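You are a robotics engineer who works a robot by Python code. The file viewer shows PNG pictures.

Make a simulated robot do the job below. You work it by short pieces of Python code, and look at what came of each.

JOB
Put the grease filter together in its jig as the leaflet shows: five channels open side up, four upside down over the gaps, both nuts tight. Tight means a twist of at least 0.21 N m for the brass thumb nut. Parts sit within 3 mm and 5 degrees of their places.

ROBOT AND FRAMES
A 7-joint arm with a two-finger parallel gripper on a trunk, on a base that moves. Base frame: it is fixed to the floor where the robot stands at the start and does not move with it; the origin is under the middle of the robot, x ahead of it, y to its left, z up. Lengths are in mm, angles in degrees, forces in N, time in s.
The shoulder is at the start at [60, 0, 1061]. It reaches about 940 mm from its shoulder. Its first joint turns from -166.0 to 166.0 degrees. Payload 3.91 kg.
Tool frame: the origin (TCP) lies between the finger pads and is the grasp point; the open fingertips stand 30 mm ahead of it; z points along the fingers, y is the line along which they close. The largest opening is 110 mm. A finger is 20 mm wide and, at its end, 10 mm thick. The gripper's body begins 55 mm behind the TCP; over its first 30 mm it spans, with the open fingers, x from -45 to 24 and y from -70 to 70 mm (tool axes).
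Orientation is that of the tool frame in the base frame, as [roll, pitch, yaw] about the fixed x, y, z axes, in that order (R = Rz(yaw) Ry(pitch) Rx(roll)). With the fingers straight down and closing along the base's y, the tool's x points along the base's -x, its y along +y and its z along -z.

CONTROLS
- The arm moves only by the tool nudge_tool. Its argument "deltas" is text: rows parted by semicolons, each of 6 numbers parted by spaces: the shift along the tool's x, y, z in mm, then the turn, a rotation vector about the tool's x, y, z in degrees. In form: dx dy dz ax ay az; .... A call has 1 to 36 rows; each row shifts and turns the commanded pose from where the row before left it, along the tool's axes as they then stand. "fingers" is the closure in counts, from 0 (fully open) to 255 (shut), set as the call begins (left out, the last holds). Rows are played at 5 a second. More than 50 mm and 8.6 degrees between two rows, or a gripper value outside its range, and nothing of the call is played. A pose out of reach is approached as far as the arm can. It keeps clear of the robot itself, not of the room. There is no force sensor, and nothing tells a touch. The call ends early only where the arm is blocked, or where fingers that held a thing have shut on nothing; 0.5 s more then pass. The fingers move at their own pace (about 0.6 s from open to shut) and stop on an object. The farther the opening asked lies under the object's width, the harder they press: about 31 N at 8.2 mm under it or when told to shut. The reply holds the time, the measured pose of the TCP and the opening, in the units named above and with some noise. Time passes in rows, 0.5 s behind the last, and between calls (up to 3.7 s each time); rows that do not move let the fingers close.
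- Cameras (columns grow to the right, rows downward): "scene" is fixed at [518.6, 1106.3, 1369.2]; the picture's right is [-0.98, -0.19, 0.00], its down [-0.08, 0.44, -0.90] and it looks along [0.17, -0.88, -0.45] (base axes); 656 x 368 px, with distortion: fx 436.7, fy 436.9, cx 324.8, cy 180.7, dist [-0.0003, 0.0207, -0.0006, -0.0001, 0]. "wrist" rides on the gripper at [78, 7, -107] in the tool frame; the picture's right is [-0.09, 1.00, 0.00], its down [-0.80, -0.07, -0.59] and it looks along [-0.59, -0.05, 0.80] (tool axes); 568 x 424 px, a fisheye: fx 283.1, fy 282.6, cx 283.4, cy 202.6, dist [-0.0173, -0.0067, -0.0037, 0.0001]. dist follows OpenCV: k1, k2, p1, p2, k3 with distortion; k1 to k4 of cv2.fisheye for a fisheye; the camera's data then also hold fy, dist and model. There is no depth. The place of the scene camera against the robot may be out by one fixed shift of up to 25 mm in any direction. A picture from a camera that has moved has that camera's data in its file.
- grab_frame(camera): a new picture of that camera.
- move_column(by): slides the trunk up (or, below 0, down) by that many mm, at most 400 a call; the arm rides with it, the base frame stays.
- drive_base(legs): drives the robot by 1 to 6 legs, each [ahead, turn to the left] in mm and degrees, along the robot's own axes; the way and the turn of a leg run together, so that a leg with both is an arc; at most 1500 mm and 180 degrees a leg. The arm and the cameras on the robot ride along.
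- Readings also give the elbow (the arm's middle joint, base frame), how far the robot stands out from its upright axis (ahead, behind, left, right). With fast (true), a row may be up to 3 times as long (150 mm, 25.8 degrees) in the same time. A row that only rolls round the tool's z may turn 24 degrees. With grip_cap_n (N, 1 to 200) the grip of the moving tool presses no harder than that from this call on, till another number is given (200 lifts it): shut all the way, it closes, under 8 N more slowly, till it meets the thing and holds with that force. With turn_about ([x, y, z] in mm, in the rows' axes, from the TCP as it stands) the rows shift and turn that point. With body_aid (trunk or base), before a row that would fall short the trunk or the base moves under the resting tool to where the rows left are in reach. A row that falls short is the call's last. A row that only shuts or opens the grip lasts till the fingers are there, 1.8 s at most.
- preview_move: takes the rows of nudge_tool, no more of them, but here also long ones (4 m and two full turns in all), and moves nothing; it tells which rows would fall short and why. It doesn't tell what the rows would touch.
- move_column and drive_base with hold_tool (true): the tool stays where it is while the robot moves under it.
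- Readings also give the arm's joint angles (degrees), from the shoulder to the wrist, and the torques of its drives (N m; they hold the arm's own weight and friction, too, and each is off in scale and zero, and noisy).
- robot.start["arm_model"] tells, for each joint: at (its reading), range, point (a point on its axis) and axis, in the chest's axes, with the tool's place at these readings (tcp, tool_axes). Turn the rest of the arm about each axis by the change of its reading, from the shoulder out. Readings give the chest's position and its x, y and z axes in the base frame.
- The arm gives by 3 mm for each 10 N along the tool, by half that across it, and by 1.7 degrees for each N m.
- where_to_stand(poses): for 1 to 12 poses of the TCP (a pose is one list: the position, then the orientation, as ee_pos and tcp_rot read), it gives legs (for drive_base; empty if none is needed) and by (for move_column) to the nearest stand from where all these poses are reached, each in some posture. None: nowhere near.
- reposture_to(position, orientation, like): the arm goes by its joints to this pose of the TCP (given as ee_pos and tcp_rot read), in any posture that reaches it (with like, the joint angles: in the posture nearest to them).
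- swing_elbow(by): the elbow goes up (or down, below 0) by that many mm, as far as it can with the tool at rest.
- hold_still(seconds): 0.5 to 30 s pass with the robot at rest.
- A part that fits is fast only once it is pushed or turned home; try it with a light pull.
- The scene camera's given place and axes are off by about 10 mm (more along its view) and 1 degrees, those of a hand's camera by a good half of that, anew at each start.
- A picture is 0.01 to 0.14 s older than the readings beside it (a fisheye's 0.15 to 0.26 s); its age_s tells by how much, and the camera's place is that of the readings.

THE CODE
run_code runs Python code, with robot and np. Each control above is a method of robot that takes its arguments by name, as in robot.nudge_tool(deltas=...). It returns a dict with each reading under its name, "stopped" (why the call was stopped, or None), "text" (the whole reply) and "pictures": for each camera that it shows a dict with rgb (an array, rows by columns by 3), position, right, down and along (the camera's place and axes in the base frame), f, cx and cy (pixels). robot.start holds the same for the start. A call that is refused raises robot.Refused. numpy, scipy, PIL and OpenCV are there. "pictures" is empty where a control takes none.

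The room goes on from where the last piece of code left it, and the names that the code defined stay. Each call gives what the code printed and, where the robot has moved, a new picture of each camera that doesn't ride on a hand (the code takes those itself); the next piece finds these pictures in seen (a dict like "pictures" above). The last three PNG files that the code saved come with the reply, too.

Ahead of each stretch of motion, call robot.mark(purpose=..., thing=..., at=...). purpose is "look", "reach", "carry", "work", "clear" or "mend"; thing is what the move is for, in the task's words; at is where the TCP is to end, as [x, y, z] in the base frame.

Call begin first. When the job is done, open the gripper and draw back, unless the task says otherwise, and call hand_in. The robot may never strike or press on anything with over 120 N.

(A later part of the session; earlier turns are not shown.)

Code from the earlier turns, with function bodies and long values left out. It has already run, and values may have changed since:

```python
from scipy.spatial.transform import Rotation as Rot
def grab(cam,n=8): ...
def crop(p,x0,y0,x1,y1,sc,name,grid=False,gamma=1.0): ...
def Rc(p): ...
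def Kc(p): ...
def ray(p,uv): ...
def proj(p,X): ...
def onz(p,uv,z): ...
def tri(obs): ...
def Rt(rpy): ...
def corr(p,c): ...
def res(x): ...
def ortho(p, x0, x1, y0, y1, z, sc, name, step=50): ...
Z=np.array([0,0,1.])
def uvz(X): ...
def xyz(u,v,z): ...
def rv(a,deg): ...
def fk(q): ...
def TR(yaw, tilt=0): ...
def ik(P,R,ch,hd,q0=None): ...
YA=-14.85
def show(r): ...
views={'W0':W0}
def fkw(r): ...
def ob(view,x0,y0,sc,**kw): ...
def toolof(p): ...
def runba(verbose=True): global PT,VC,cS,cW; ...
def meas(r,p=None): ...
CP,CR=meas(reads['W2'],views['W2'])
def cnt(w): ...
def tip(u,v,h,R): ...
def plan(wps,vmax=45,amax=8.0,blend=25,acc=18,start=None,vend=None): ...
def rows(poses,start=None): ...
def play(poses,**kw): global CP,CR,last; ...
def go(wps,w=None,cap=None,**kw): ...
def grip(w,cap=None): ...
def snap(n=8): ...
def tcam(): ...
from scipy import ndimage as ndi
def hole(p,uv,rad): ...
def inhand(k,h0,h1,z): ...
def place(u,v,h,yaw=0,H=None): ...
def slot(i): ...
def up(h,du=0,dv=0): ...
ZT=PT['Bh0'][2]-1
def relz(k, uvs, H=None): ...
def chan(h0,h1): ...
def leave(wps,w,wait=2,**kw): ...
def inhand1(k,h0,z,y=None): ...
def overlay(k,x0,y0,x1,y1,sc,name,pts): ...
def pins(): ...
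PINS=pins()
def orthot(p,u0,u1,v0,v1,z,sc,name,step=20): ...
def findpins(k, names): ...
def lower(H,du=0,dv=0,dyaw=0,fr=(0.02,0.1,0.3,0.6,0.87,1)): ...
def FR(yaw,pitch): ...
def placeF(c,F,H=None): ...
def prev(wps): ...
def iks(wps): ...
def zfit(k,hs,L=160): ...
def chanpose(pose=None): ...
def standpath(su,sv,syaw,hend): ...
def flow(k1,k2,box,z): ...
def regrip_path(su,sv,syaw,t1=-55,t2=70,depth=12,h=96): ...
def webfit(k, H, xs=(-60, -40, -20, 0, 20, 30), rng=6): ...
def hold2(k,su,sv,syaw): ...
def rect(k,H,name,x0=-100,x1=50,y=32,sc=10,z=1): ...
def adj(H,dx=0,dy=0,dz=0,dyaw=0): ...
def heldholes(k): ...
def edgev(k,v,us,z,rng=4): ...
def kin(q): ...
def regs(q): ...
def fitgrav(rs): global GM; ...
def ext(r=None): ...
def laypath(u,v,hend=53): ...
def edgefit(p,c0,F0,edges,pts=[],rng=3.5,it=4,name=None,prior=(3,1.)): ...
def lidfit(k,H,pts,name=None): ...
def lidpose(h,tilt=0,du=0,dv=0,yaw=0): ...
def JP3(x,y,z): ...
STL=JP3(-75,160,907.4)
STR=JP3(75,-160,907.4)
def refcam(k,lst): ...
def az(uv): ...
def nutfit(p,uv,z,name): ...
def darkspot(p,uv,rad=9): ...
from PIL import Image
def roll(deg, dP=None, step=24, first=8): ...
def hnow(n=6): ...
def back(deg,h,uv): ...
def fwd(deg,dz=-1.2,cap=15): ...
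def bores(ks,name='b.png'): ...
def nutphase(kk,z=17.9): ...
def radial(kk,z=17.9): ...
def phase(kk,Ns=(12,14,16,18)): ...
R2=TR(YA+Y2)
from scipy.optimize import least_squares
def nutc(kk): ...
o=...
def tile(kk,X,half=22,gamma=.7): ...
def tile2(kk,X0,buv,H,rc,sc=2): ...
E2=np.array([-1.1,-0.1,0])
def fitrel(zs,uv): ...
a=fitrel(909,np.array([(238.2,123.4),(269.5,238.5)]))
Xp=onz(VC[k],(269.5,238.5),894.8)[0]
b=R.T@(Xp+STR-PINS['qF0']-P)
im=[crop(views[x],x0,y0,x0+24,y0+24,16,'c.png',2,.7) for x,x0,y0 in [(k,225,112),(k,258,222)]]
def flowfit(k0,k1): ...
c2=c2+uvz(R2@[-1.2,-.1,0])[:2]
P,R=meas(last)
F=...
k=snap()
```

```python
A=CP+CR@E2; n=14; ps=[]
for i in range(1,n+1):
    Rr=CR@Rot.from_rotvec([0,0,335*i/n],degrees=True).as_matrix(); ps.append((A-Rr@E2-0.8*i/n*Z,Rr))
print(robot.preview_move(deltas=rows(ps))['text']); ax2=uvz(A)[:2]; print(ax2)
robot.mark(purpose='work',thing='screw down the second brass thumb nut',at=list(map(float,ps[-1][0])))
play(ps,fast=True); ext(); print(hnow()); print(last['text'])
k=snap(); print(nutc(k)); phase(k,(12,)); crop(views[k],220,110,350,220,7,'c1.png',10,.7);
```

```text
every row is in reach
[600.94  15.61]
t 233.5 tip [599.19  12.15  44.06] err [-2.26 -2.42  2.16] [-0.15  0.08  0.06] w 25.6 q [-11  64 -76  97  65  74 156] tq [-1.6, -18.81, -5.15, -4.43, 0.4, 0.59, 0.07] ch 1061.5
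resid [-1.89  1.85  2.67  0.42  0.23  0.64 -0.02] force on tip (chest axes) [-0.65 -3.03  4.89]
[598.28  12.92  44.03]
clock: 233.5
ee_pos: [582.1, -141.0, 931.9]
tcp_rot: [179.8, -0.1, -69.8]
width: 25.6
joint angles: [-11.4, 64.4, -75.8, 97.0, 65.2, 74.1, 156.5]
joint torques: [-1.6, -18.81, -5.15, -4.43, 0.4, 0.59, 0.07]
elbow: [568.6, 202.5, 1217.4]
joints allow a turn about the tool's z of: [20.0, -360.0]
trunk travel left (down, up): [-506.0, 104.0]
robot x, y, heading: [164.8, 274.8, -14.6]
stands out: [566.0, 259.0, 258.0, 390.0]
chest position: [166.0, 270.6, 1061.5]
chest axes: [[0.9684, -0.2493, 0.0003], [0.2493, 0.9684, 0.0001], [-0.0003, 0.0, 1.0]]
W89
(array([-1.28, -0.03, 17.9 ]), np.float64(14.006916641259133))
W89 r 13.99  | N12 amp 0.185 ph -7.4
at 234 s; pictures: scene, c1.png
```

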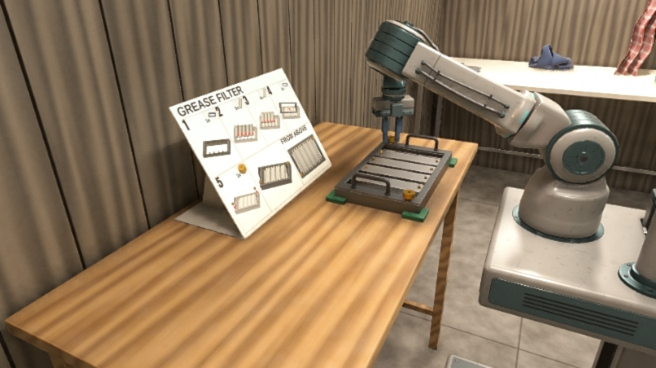

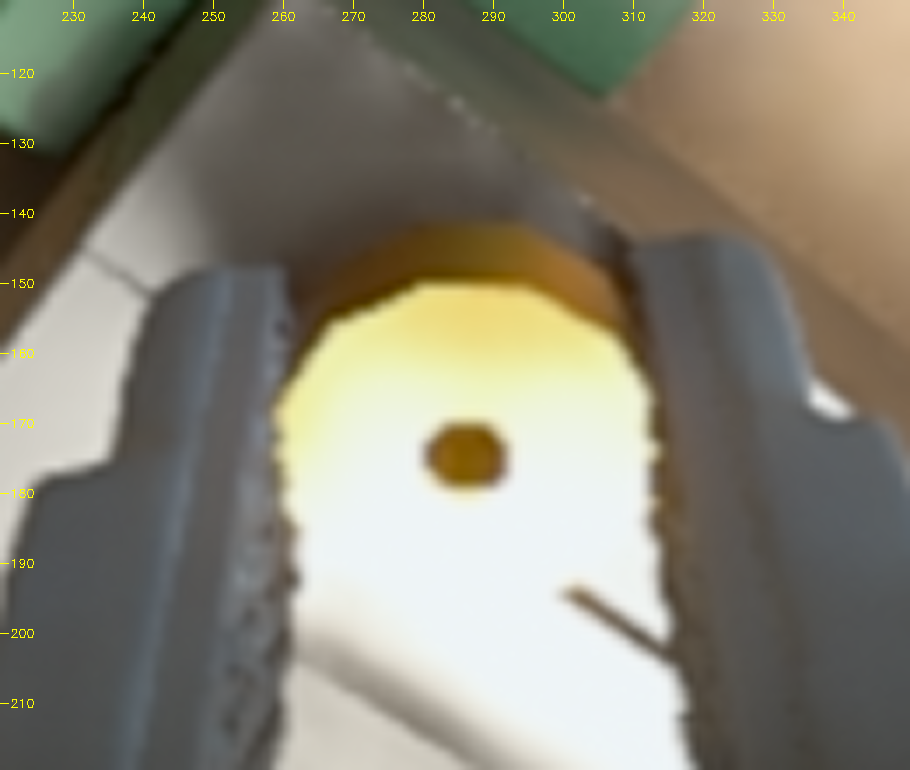

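```python
a=back(360,43.6,(600.7,14.9))
k0=snap(); print(nutc(k0)); phase(k0,(12,)); crop(views[k0],220,110,350,220,7,'c0.png',10)
c,_=nutc(k0); assert np.abs(c[:2]).max()<2.5
a=fwd(315,-1.2)
k=snap(); print(nutc(k)); phase(k,(12,)); crop(views[k],220,110,350,220,7,'c1.png',10,.7);
```

```text
t 237.6 tip [597.84  13.63  42.35] err [-2.68 -1.23 -1.26] [-0.07  0.33  0.11] w 34.5 q [  31   36   -4   97    3   47 -160] tq [0.29, -21.43, 0.33, -7.71, 0.16, 0.03, 0.1] ch 1060.0
free [597.49  13.7   42.57]
W90
(array([-1.41, -1.04, 17.9 ]), np.float64(14.109641164907089))
W90 r 14.10  | N12 amp 0.110 ph -11.9
t 241.7 tip [598.19  13.64  41.88] err [-2.47 -1.31 -0.52] [ 0.11  0.07 -0.14] w 25.5 q [-10  60 -71  97  61  70 114] tq [-1.74, -21.15, -6.15, -5.27, 0.36, 0.57, 0.04] ch 1060.0
held [597.36  13.58  42.  ]
resid [-2.03 -0.07  1.17  0.11  0.19  0.59 -0.02] force on tip (chest axes) [-0.42 -3.01  0.24]
W91
(array([-1.09, -0.11, 17.9 ]), np.float64(13.823368283644314))
W91 r 13.87  | N12 amp 0.170 ph -8.1
at 242 s; pictures: scene, c0.png, c1.png
```

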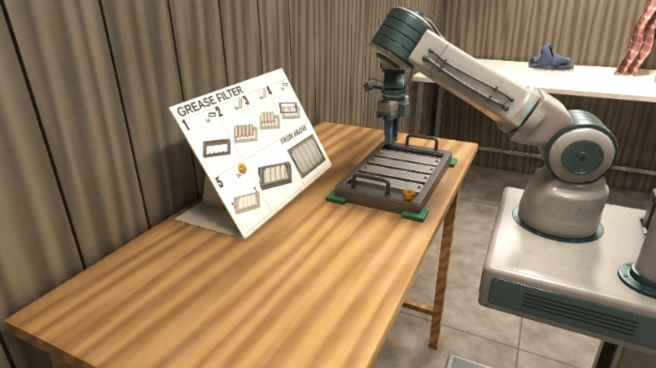

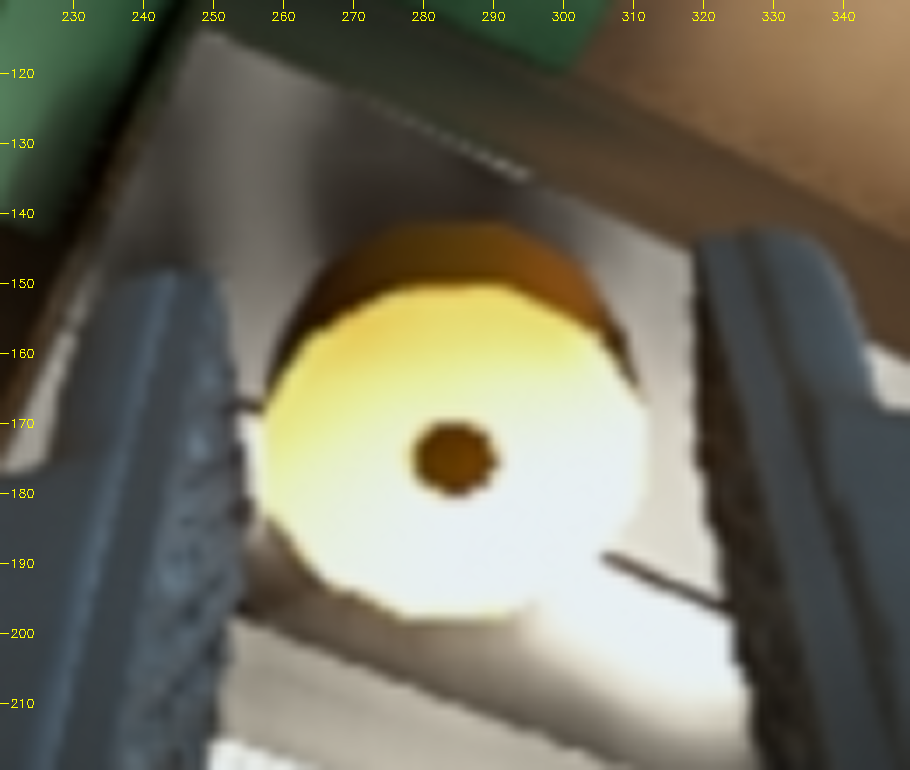

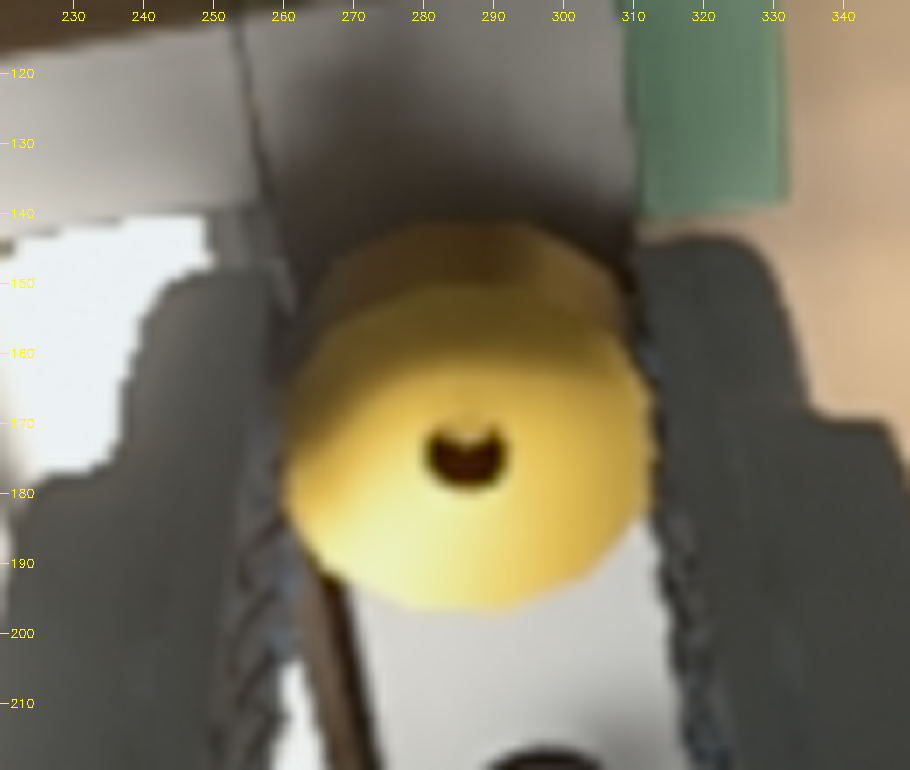

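```python
a=back(315,42.8,(601.2,14.8))
k0=snap(); print(nutc(k0)); phase(k0,(12,))
c,_=nutc(k0); assert np.abs(c[:2]).max()<2.5
a=fwd(315,-1.2)
k=snap(); print(nutc(k)); phase(k,(12,)); bores(['W91',k,'W77','W78'])
```

```text
t 245.4 tip [598.62  13.72  42.01] err [-2.41 -1.07 -0.79] [-0.03  0.33  0.02] w 35.4 q [  31   36   -3   97    2   47 -160] tq [0.65, -21.22, 1.01, -7.48, 0.18, 0.0, 0.06] ch 1059.5
free [598.61  13.38  42.84]
W92
(array([-1.78,  0.14, 17.9 ]), np.float64(14.058991779334129))
W92 r 14.05  | N12 amp 0.140 ph 5.4
t 249.5 tip [599.2   13.78  40.68] err [-2.04 -0.95 -0.92] [-0.13 -0.07 -0.2 ] w 25.6 q [-10  60 -71  97  61  70 114] tq [-0.17, -20.9, -7.25, -4.41, -0.04, -0.05, 0.11] ch 1060.2
held [597.96  13.5   41.42]
resid [-0.46  0.19  0.11  0.94 -0.21 -0.02  0.02] force on tip (chest axes) [ 0.89 -0.13  0.74]
W93
(array([-1.5 , -0.14, 17.9 ]), np.float64(13.835680021362288))
W93 r 13.84  | N12 amp 0.176 ph 8.1
at 249 s; pictures: scene, b.png
```

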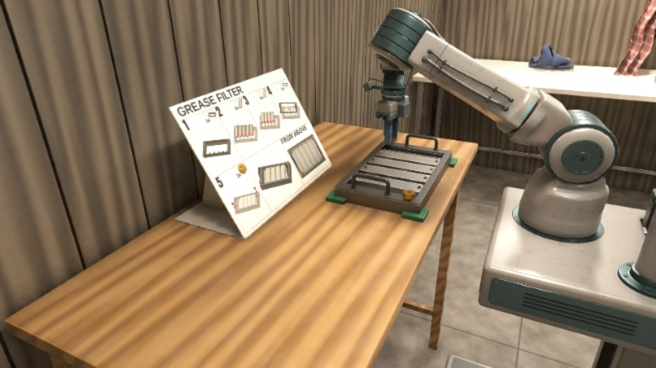

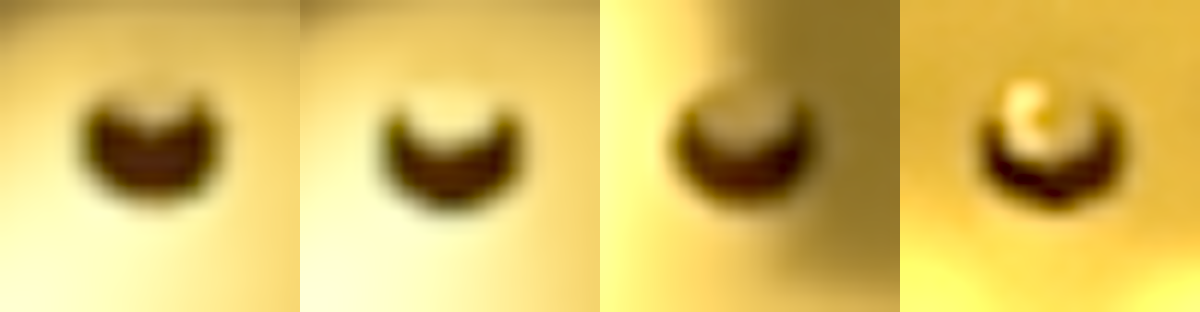

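```python
a=back(315,41.6,(601.1,15.0))
k0=snap(); c,_=nutc(k0); print(c); phase(k0,(12,)); assert np.abs(c[:2]).max()<2.6
a=fwd(180,-0.8)
k=snap(); phase(k,(12,)); bores(['W91','W93',k,'W78'])
```

```text
t 253.2 tip [599.59  14.71  41.06] err [-1.42 -0.16 -0.54] [-0.26  0.17  0.12] w 35.7 q [  30   36   -4   97    3   47 -160] tq [0.56, -21.78, 0.37, -7.81, 0.15, 0.01, 0.08] ch 1059.8
free [600.03  14.18  41.62]
W94
[-1.75 -0.79 17.9 ]
W94 r 14.06  | N12 amp 0.182 ph -10.4
t 256.0 tip [598.53  12.58  40.92] err [-2.7  -2.26  0.12] [-0.3  -0.25 -0.32] w 25.5 q [  1  45 -47  98  40  55  -8] tq [-0.81, -18.97, -3.31, -5.65, 0.05, 0.67, 0.1] ch 1062.1
held [600.08  12.79  41.22]
resid [-1.1   1.58  1.08  0.99 -0.11  0.65  0.02] force on tip (chest axes) [ 1.33 -2.38  2.09]
W95
W95 r 13.84  | N12 amp 0.202 ph -8.1
at 256 s; pictures: scene, b.png
```

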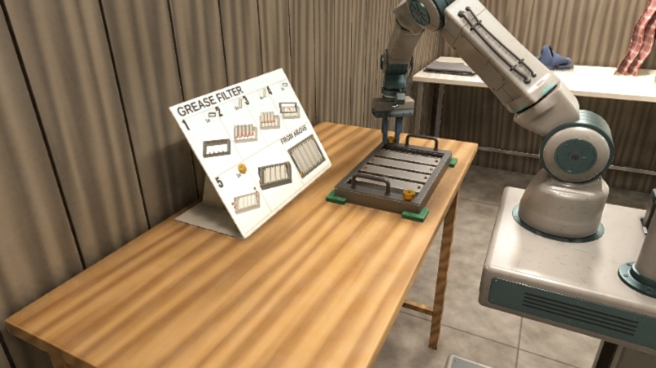

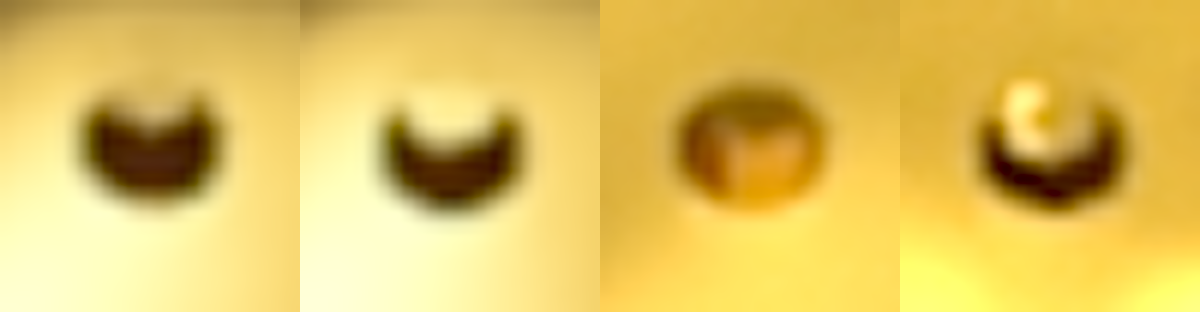

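```python
turned=180
def till_seat(nmax,step=45):
    global turned
    for i in range(nmax):
        play(roll(step,first=step/2)); turned+=step
        if last['joint torques'][6]>.2 or last['width']>26.1: return True
    return False
seat=till_seat(3); print(seat,turned); ext()
k=snap(); phase(k,(12,)); bores(['W91','W93',k,'W78']); print(last['joints allow a turn about the tool\'s z of'])
```

```text
t 257.1 tip [598.63  12.89  40.73] err [-2.58 -2.1  -0.07] [-0.02 -0.2  -0.39] w 25.5 q [ -4  50 -56  97  48  60  32] tq [0.66, -19.27, -4.47, -4.41, -0.1, 0.56, 0.1] ch 1061.0
t 257.8 tip [598.81  13.79  40.82] err [-2.42 -1.14  0.02] [-0.14 -0.25 -0.19] w 25.5 q [ -8  55 -64  97  55  64  72] tq [0.82, -19.79, -5.22, -5.41, 0.29, -0.01, 0.0] ch 1060.8
t 258.6 tip [598.53  13.83  40.85] err [-2.67 -1.06  0.05] [-0.2  -0.18 -0.17] w 25.5 q [-10  60 -71  98  61  70 114] tq [0.37, -20.63, -6.74, -5.34, 0.27, 0.25, 0.07] ch 1061.5
False 315
resid [ 0.08  0.42  0.61  0.01  0.09  0.28 -0.02] force on tip (chest axes) [-0.03 -0.91  0.86]
W96
W96 r 13.86  | N12 amp 0.175 ph -8.1
[60.0, -360.0]
at 259 s; pictures: scene, b.png
```

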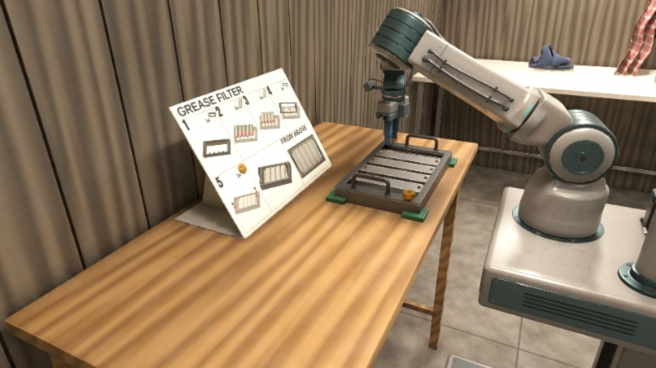

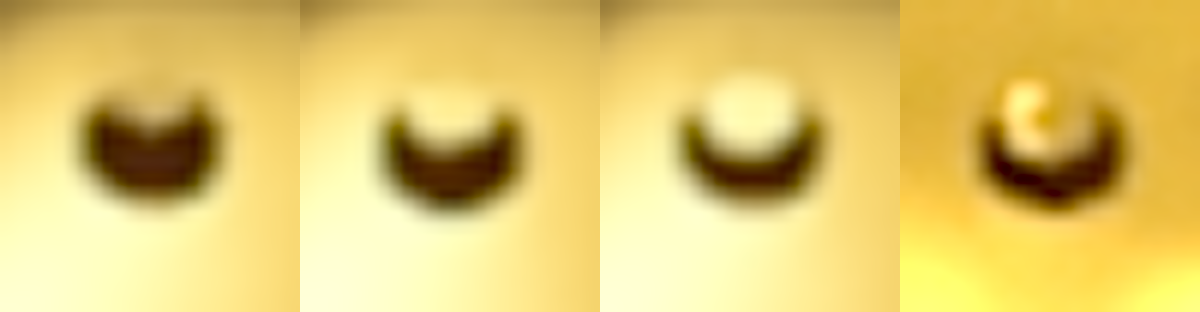

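```python
a=back(225,40.4,(601.0,14.9))
k0=snap(); c,_=nutc(k0); print(c); phase(k0,(12,)); assert np.abs(c[:2]).max()<2.8
Image.fromarray(np.clip(views[k0]['rgb'],0,255).astype(np.uint8)).resize((1136,848),Image.BICUBIC).save('w.png')
a=fwd(56,-0.5); turned=56
seat=last['joint torques'][6]>.2 or last['width']>26.1
if not seat: seat=till_seat(3,48)
print(seat,turned); ext()
k=snap(); phase(k,(12,)); bores(['W93','W96',k,'W78']); print(last['joints allow a turn about the tool\'s z of'])
```

```text
t 261.7 tip [597.97  13.12  40.1 ] err [-2.99 -1.8  -0.3 ] [ 0.03  0.07 -0.11] w 34.4 q [ 15  39 -26  97  22  49 -85] tq [-0.28, -20.9, -1.74, -7.73, 0.22, 0.12, 0.14] ch 1061.0
free [598.97  12.84  40.12]
W97
[-2.2   0.24 17.9 ]
W97 r 13.92  | N12 amp 0.152 ph 2.0
t 263.4 tip [597.95  13.83  39.75] err [-3.08 -1.11 -0.15] [ 0.08 -0.04 -0.14] w 25.4 q [  6  42 -39  97  33  52 -37] tq [0.08, -20.72, -3.42, -7.53, 0.23, -0.16, 0.01] ch 1061.9
held [599.38  13.75  39.52]
resid [-0.21 -0.1  -0.04 -0.61  0.07 -0.18 -0.07] force on tip (chest axes) [-0.88  0.41 -0.19]
t 264.2 tip [599.1   13.61  40.16] err [-1.93 -1.31  0.26] [ 0.03 -0.05 -0.13] w 25.4 q [  0  47 -50  97  42  56   4] tq [0.17, -20.28, -4.96, -6.58, -0.03, 0.18, 0.16] ch 1061.8
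t 265.0 tip [599.05  13.38  39.57] err [-2.05 -1.57 -0.33] [ 0.1  -0.18 -0.12] w 25.4 q [ -5  52 -59  97  51  61  46] tq [1.03, -19.88, -6.81, -5.31, -0.28, -0.09, 0.14] ch 1061.0
t 266.0 tip [598.46  13.1   40.19] err [-2.62 -1.93  0.29] [ 0.24 -0.15 -0.2 ] w 27.1 q [ -9  58 -68  97  58  67  90] tq [0.88, -21.16, -6.39, -5.39, 0.16, 0.06, 0.18] ch 1061.2
True 200
resid [ 0.59  0.02  0.59  0.23 -0.02  0.06  0.14] force on tip (chest axes) [ 0.24 -0.07  0.91]
W98
W98 r 13.95  | N12 amp 0.148 ph -8.6
[90.0, -350.0]
at 266 s; pictures: scene, w.png, b.png
```

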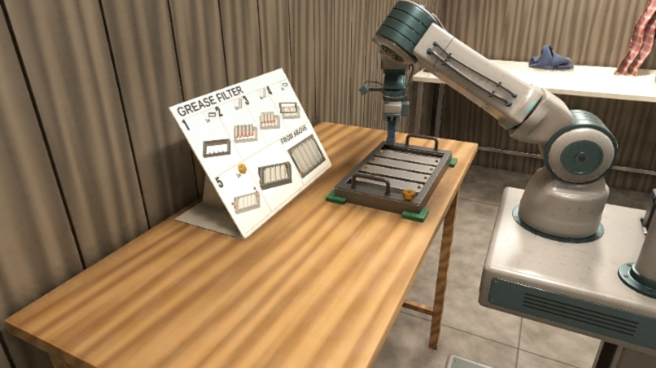

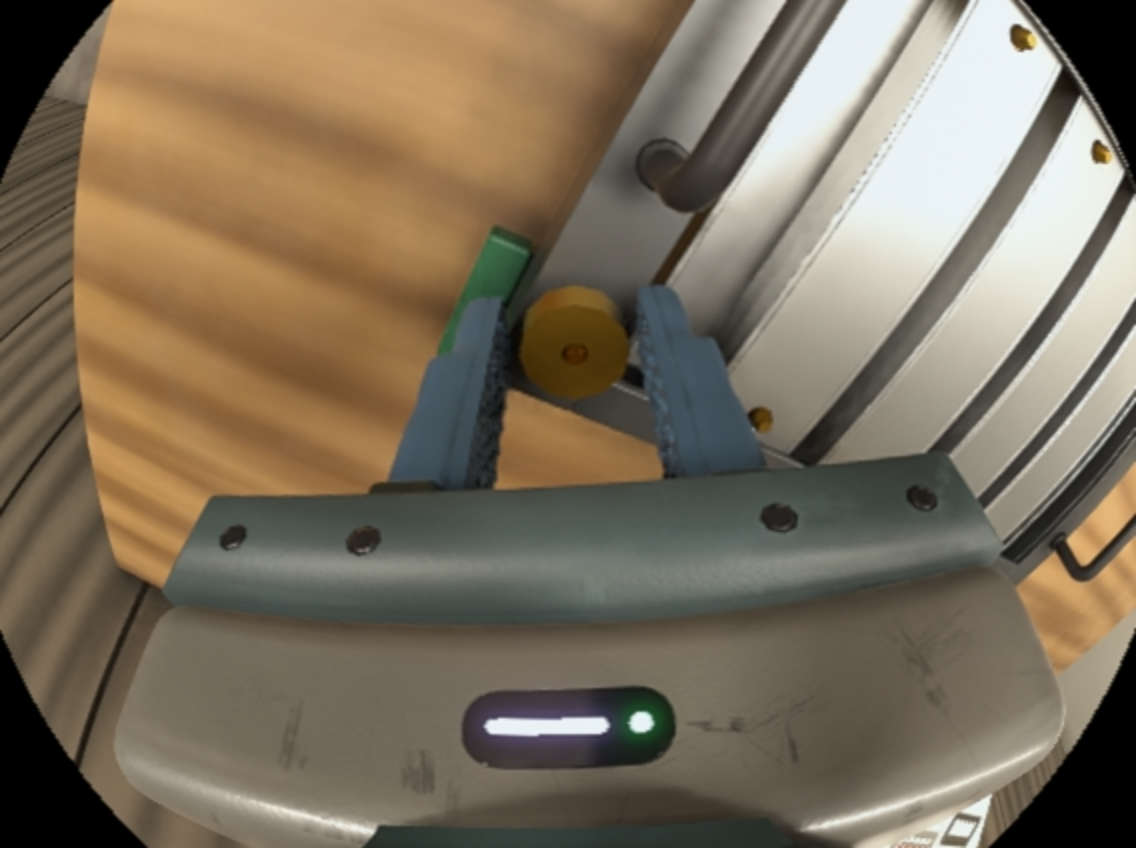

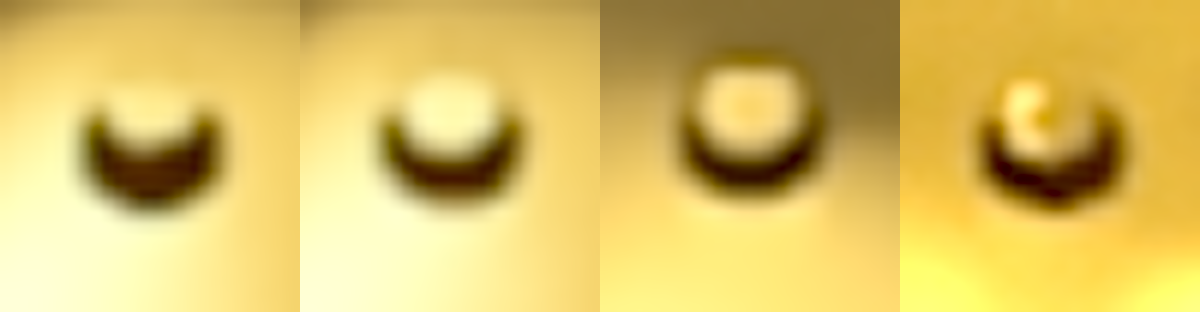

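```python
robot.mark(purpose='work',thing='tighten the second brass thumb nut',at=list(map(float,CP)))
play([(CP,CR)]+roll(35,step=7,first=7),fingers=255,grip_cap_n=28); ext()
k=snap(); phase(k,(12,)); crop(views[k],220,110,350,220,7,'c1.png',10,.7); print(last['joints allow a turn about the tool\'s z of'])
```

```text
t 267.6 tip [598.36  13.68  40.12] err [-2.64 -1.2   0.22] [-0.03  0.01  0.54] w 25.2 q [-10  62 -72  98  63  71 122] tq [-0.62, -20.64, -6.17, -4.01, 0.38, 0.81, 0.5] ch 1061.6
resid [-0.91  0.36  1.33  1.18  0.21  0.84  0.43] force on tip (chest axes) [ 0.4  -3.33  1.36]
W99
W99 r 13.95  | N12 amp 0.205 ph -6.9
[50.0, -360.0]
at 268 s; pictures: scene, c1.png
```

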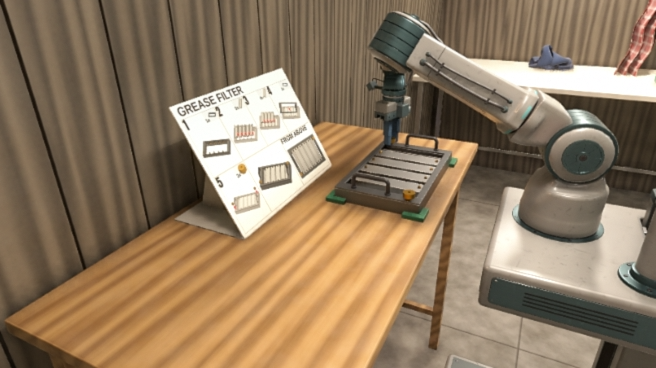

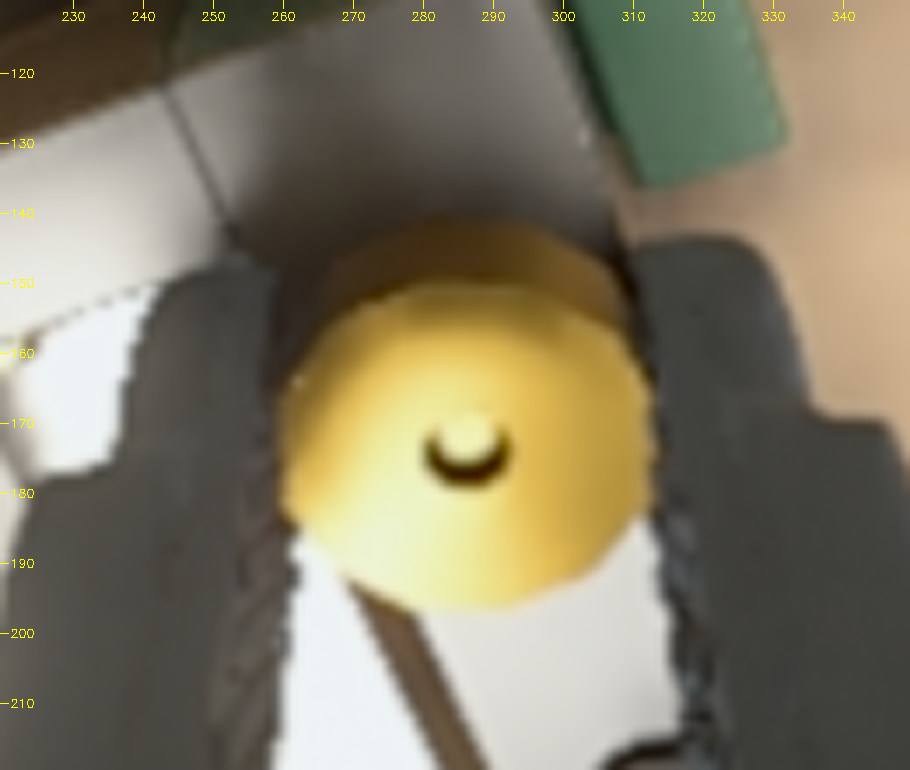

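```python
yw=np.degrees(np.arctan2(*(-uvz(CR[:,0])[[1,0]])))-360; print(yw)
wps=[tip(601,14.9,105,TR(YA+yw)),tip(565,160,230,TR(YA-180))]
ps=plan(wps,blend=25,acc=14,vend=10); print(robot.preview_move(deltas=rows(ps))['text'])
robot.mark(purpose='clear',thing='second brass thumb nut and the finished filter',at=list(map(float,wps[-1][0])))
play([(CP,CR)]+ps,fingers=cnt(38))
k=snap(); Image.fromarray(np.clip(views[k]['rgb'],0,255).astype(np.uint8)).resize((1136,848),Image.BICUBIC).save('w.png')
crop(views[k],120,10,450,230,4,'c.png')
s=grab('scene',8); crop(s,160,55,490,245,4,'s.png');
```

```text
-200.00000000000003
every row is in reach
t 270.4 tip [562.86 157.84 228.6 ] err [-2.04 -2.01 -1.4 ] [-0.29  0.18 -0.12] w 38.3 q [-42  43 -94 104  43  82 120] tq [0.63, -14.23, -5.45, -6.78, 0.19, 0.09, 0.06] ch 1061.3
W100
at 270 s; pictures: scene, w.png, c.png, s.png
```

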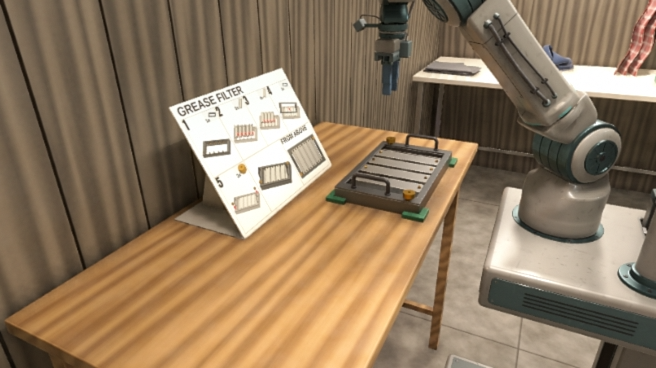

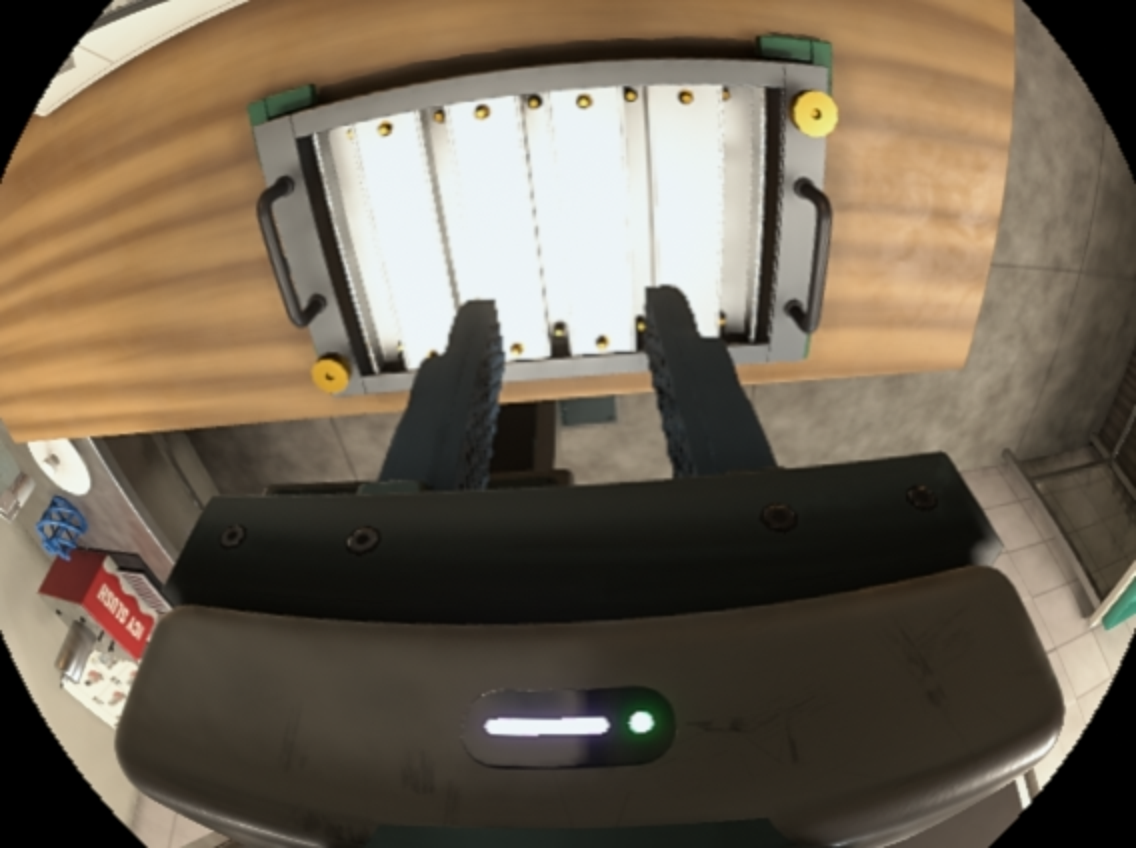

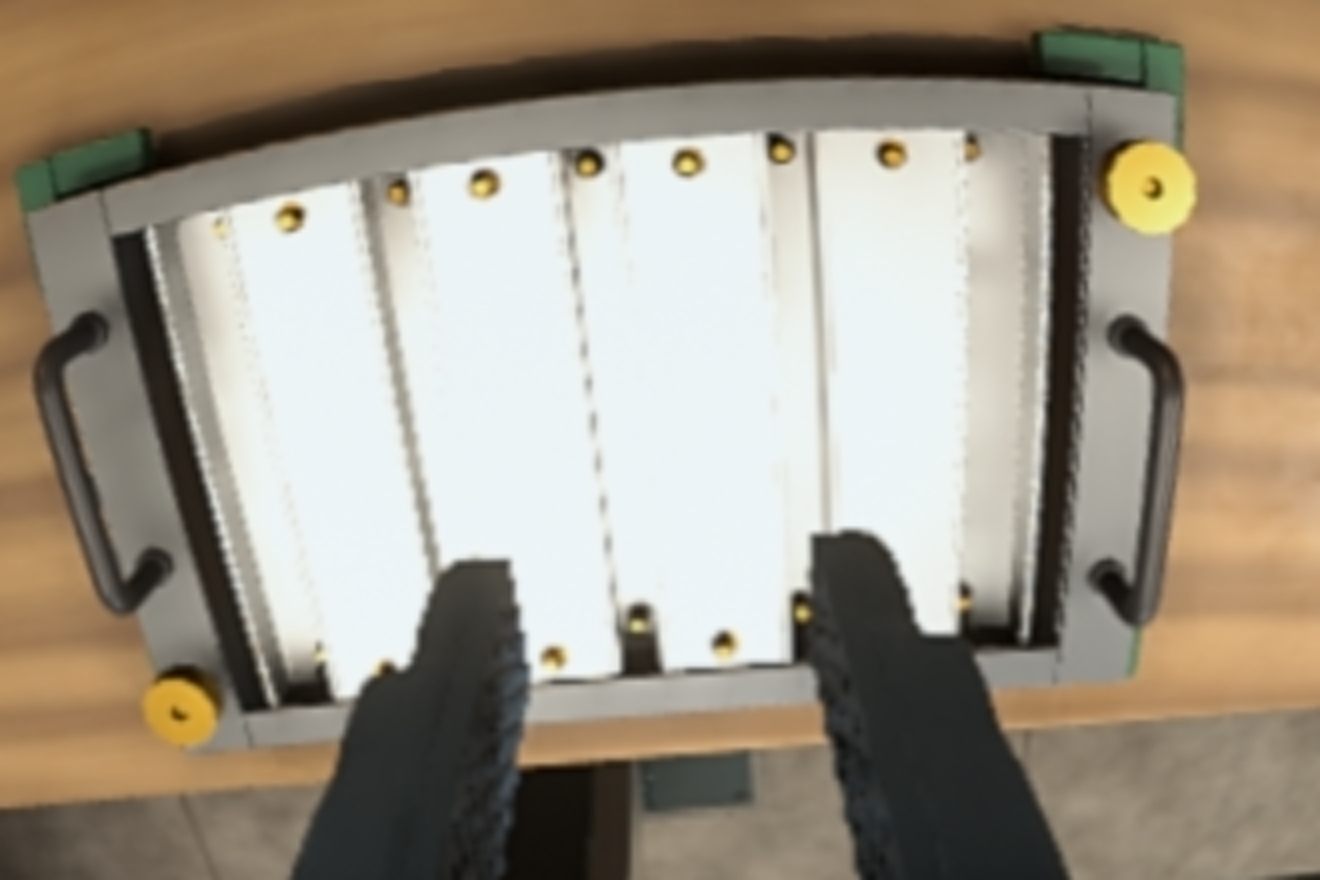

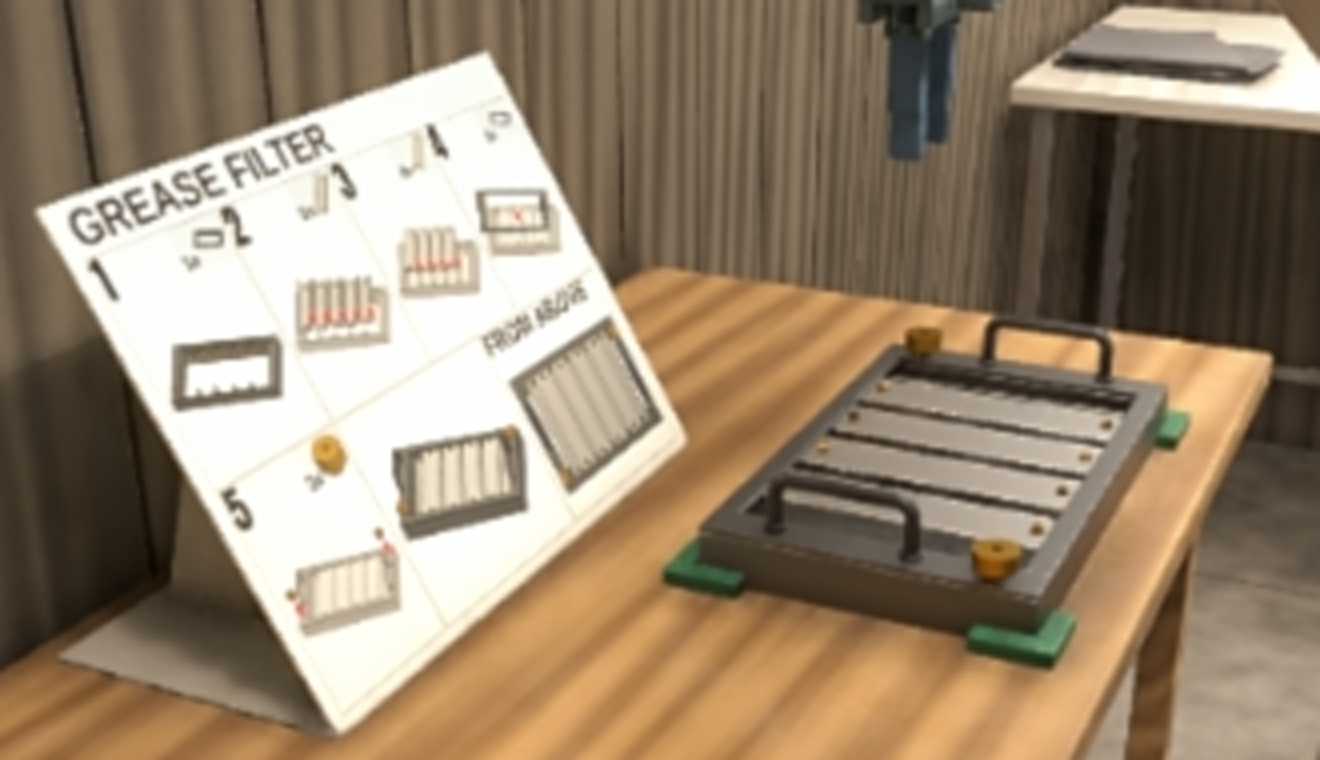

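```python
play([(CP,CR)],fingers=0)
k=snap(); s=grab('scene',10)
crop(views[k],120,10,450,230,4,'c.png',20,1.6)
s0=dict(robot.start['pictures']['scene']); s0['rgb']=s0['rgb'].astype(np.float32)
a=crop(s0,320,125,470,230,5,'s.png',20); b=crop(s,320,125,470,230,5,'s.png',20); Image.fromarray(np.hstack([a,b])).save('s.png')
a=crop(s,395,180,425,210,20,'n.png',5,.7); b=crop(s,376,128,406,158,20,'n.png',5,.7); Image.fromarray(np.hstack([a,b])).save('n.png')
for nm,X in (('L',STL),('R',STR)):
    c=proj(VC[k],X+2*Z)[0]; uv=darkspot(views[k],c,4); print(nm,c,uv,uvz(onz(VC[k],uv,X[2]+2)[0]-X))
```

```text
t 271.2 tip [562.7  158.17 228.23] err [-2.41 -1.81 -1.77] [-0.03 -0.2  -0.15] w 109.9 q [-42  43 -94 104  44  82 120] tq [0.0, -14.71, -5.46, -7.02, 0.2, -0.03, 0.04] ch 1061.3
W101
L [165.8  184.35] [168.79 186.12] [-3.35 -3.68  2.  ]
R [409.5   55.62] [409.6   58.23] [-3.19 -0.23  2.  ]
at 271 s; pictures: scene, c.png, s.png, n.png
```

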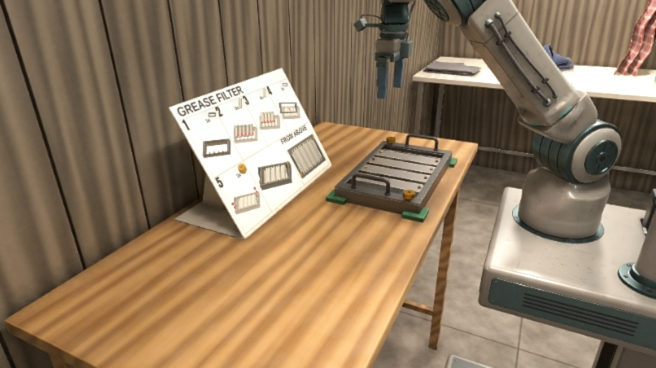

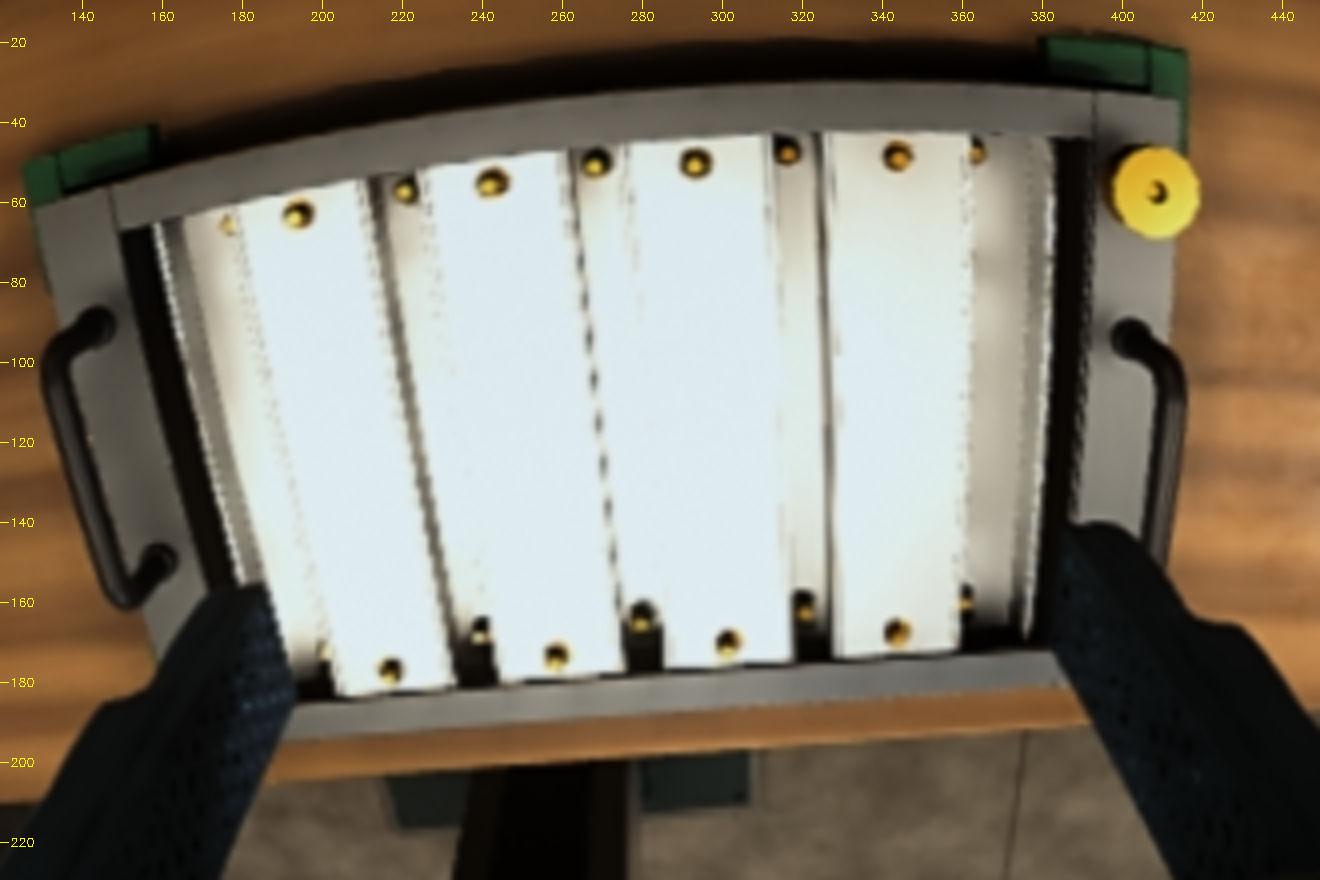

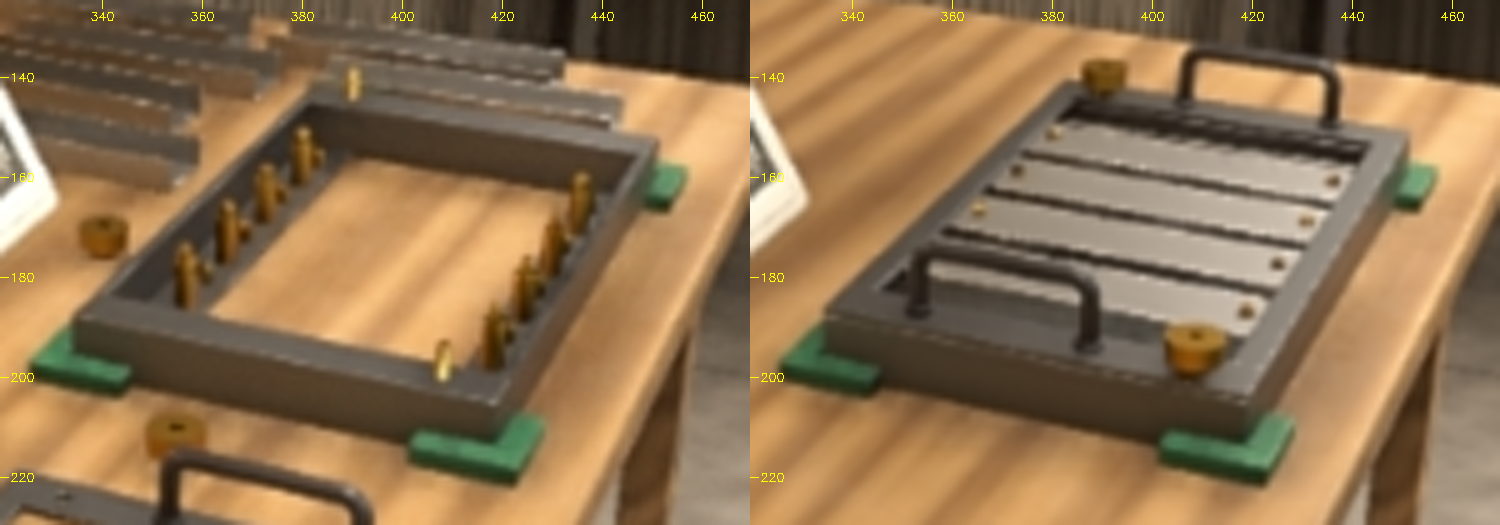

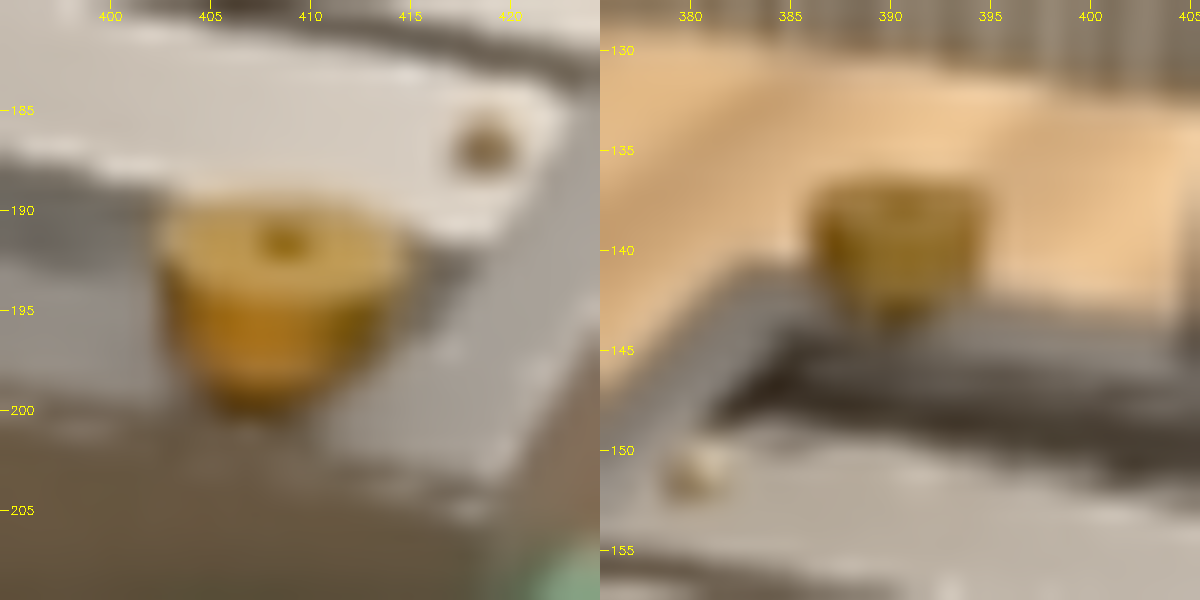

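Request:
hand_in()

```text
Handed in.
```

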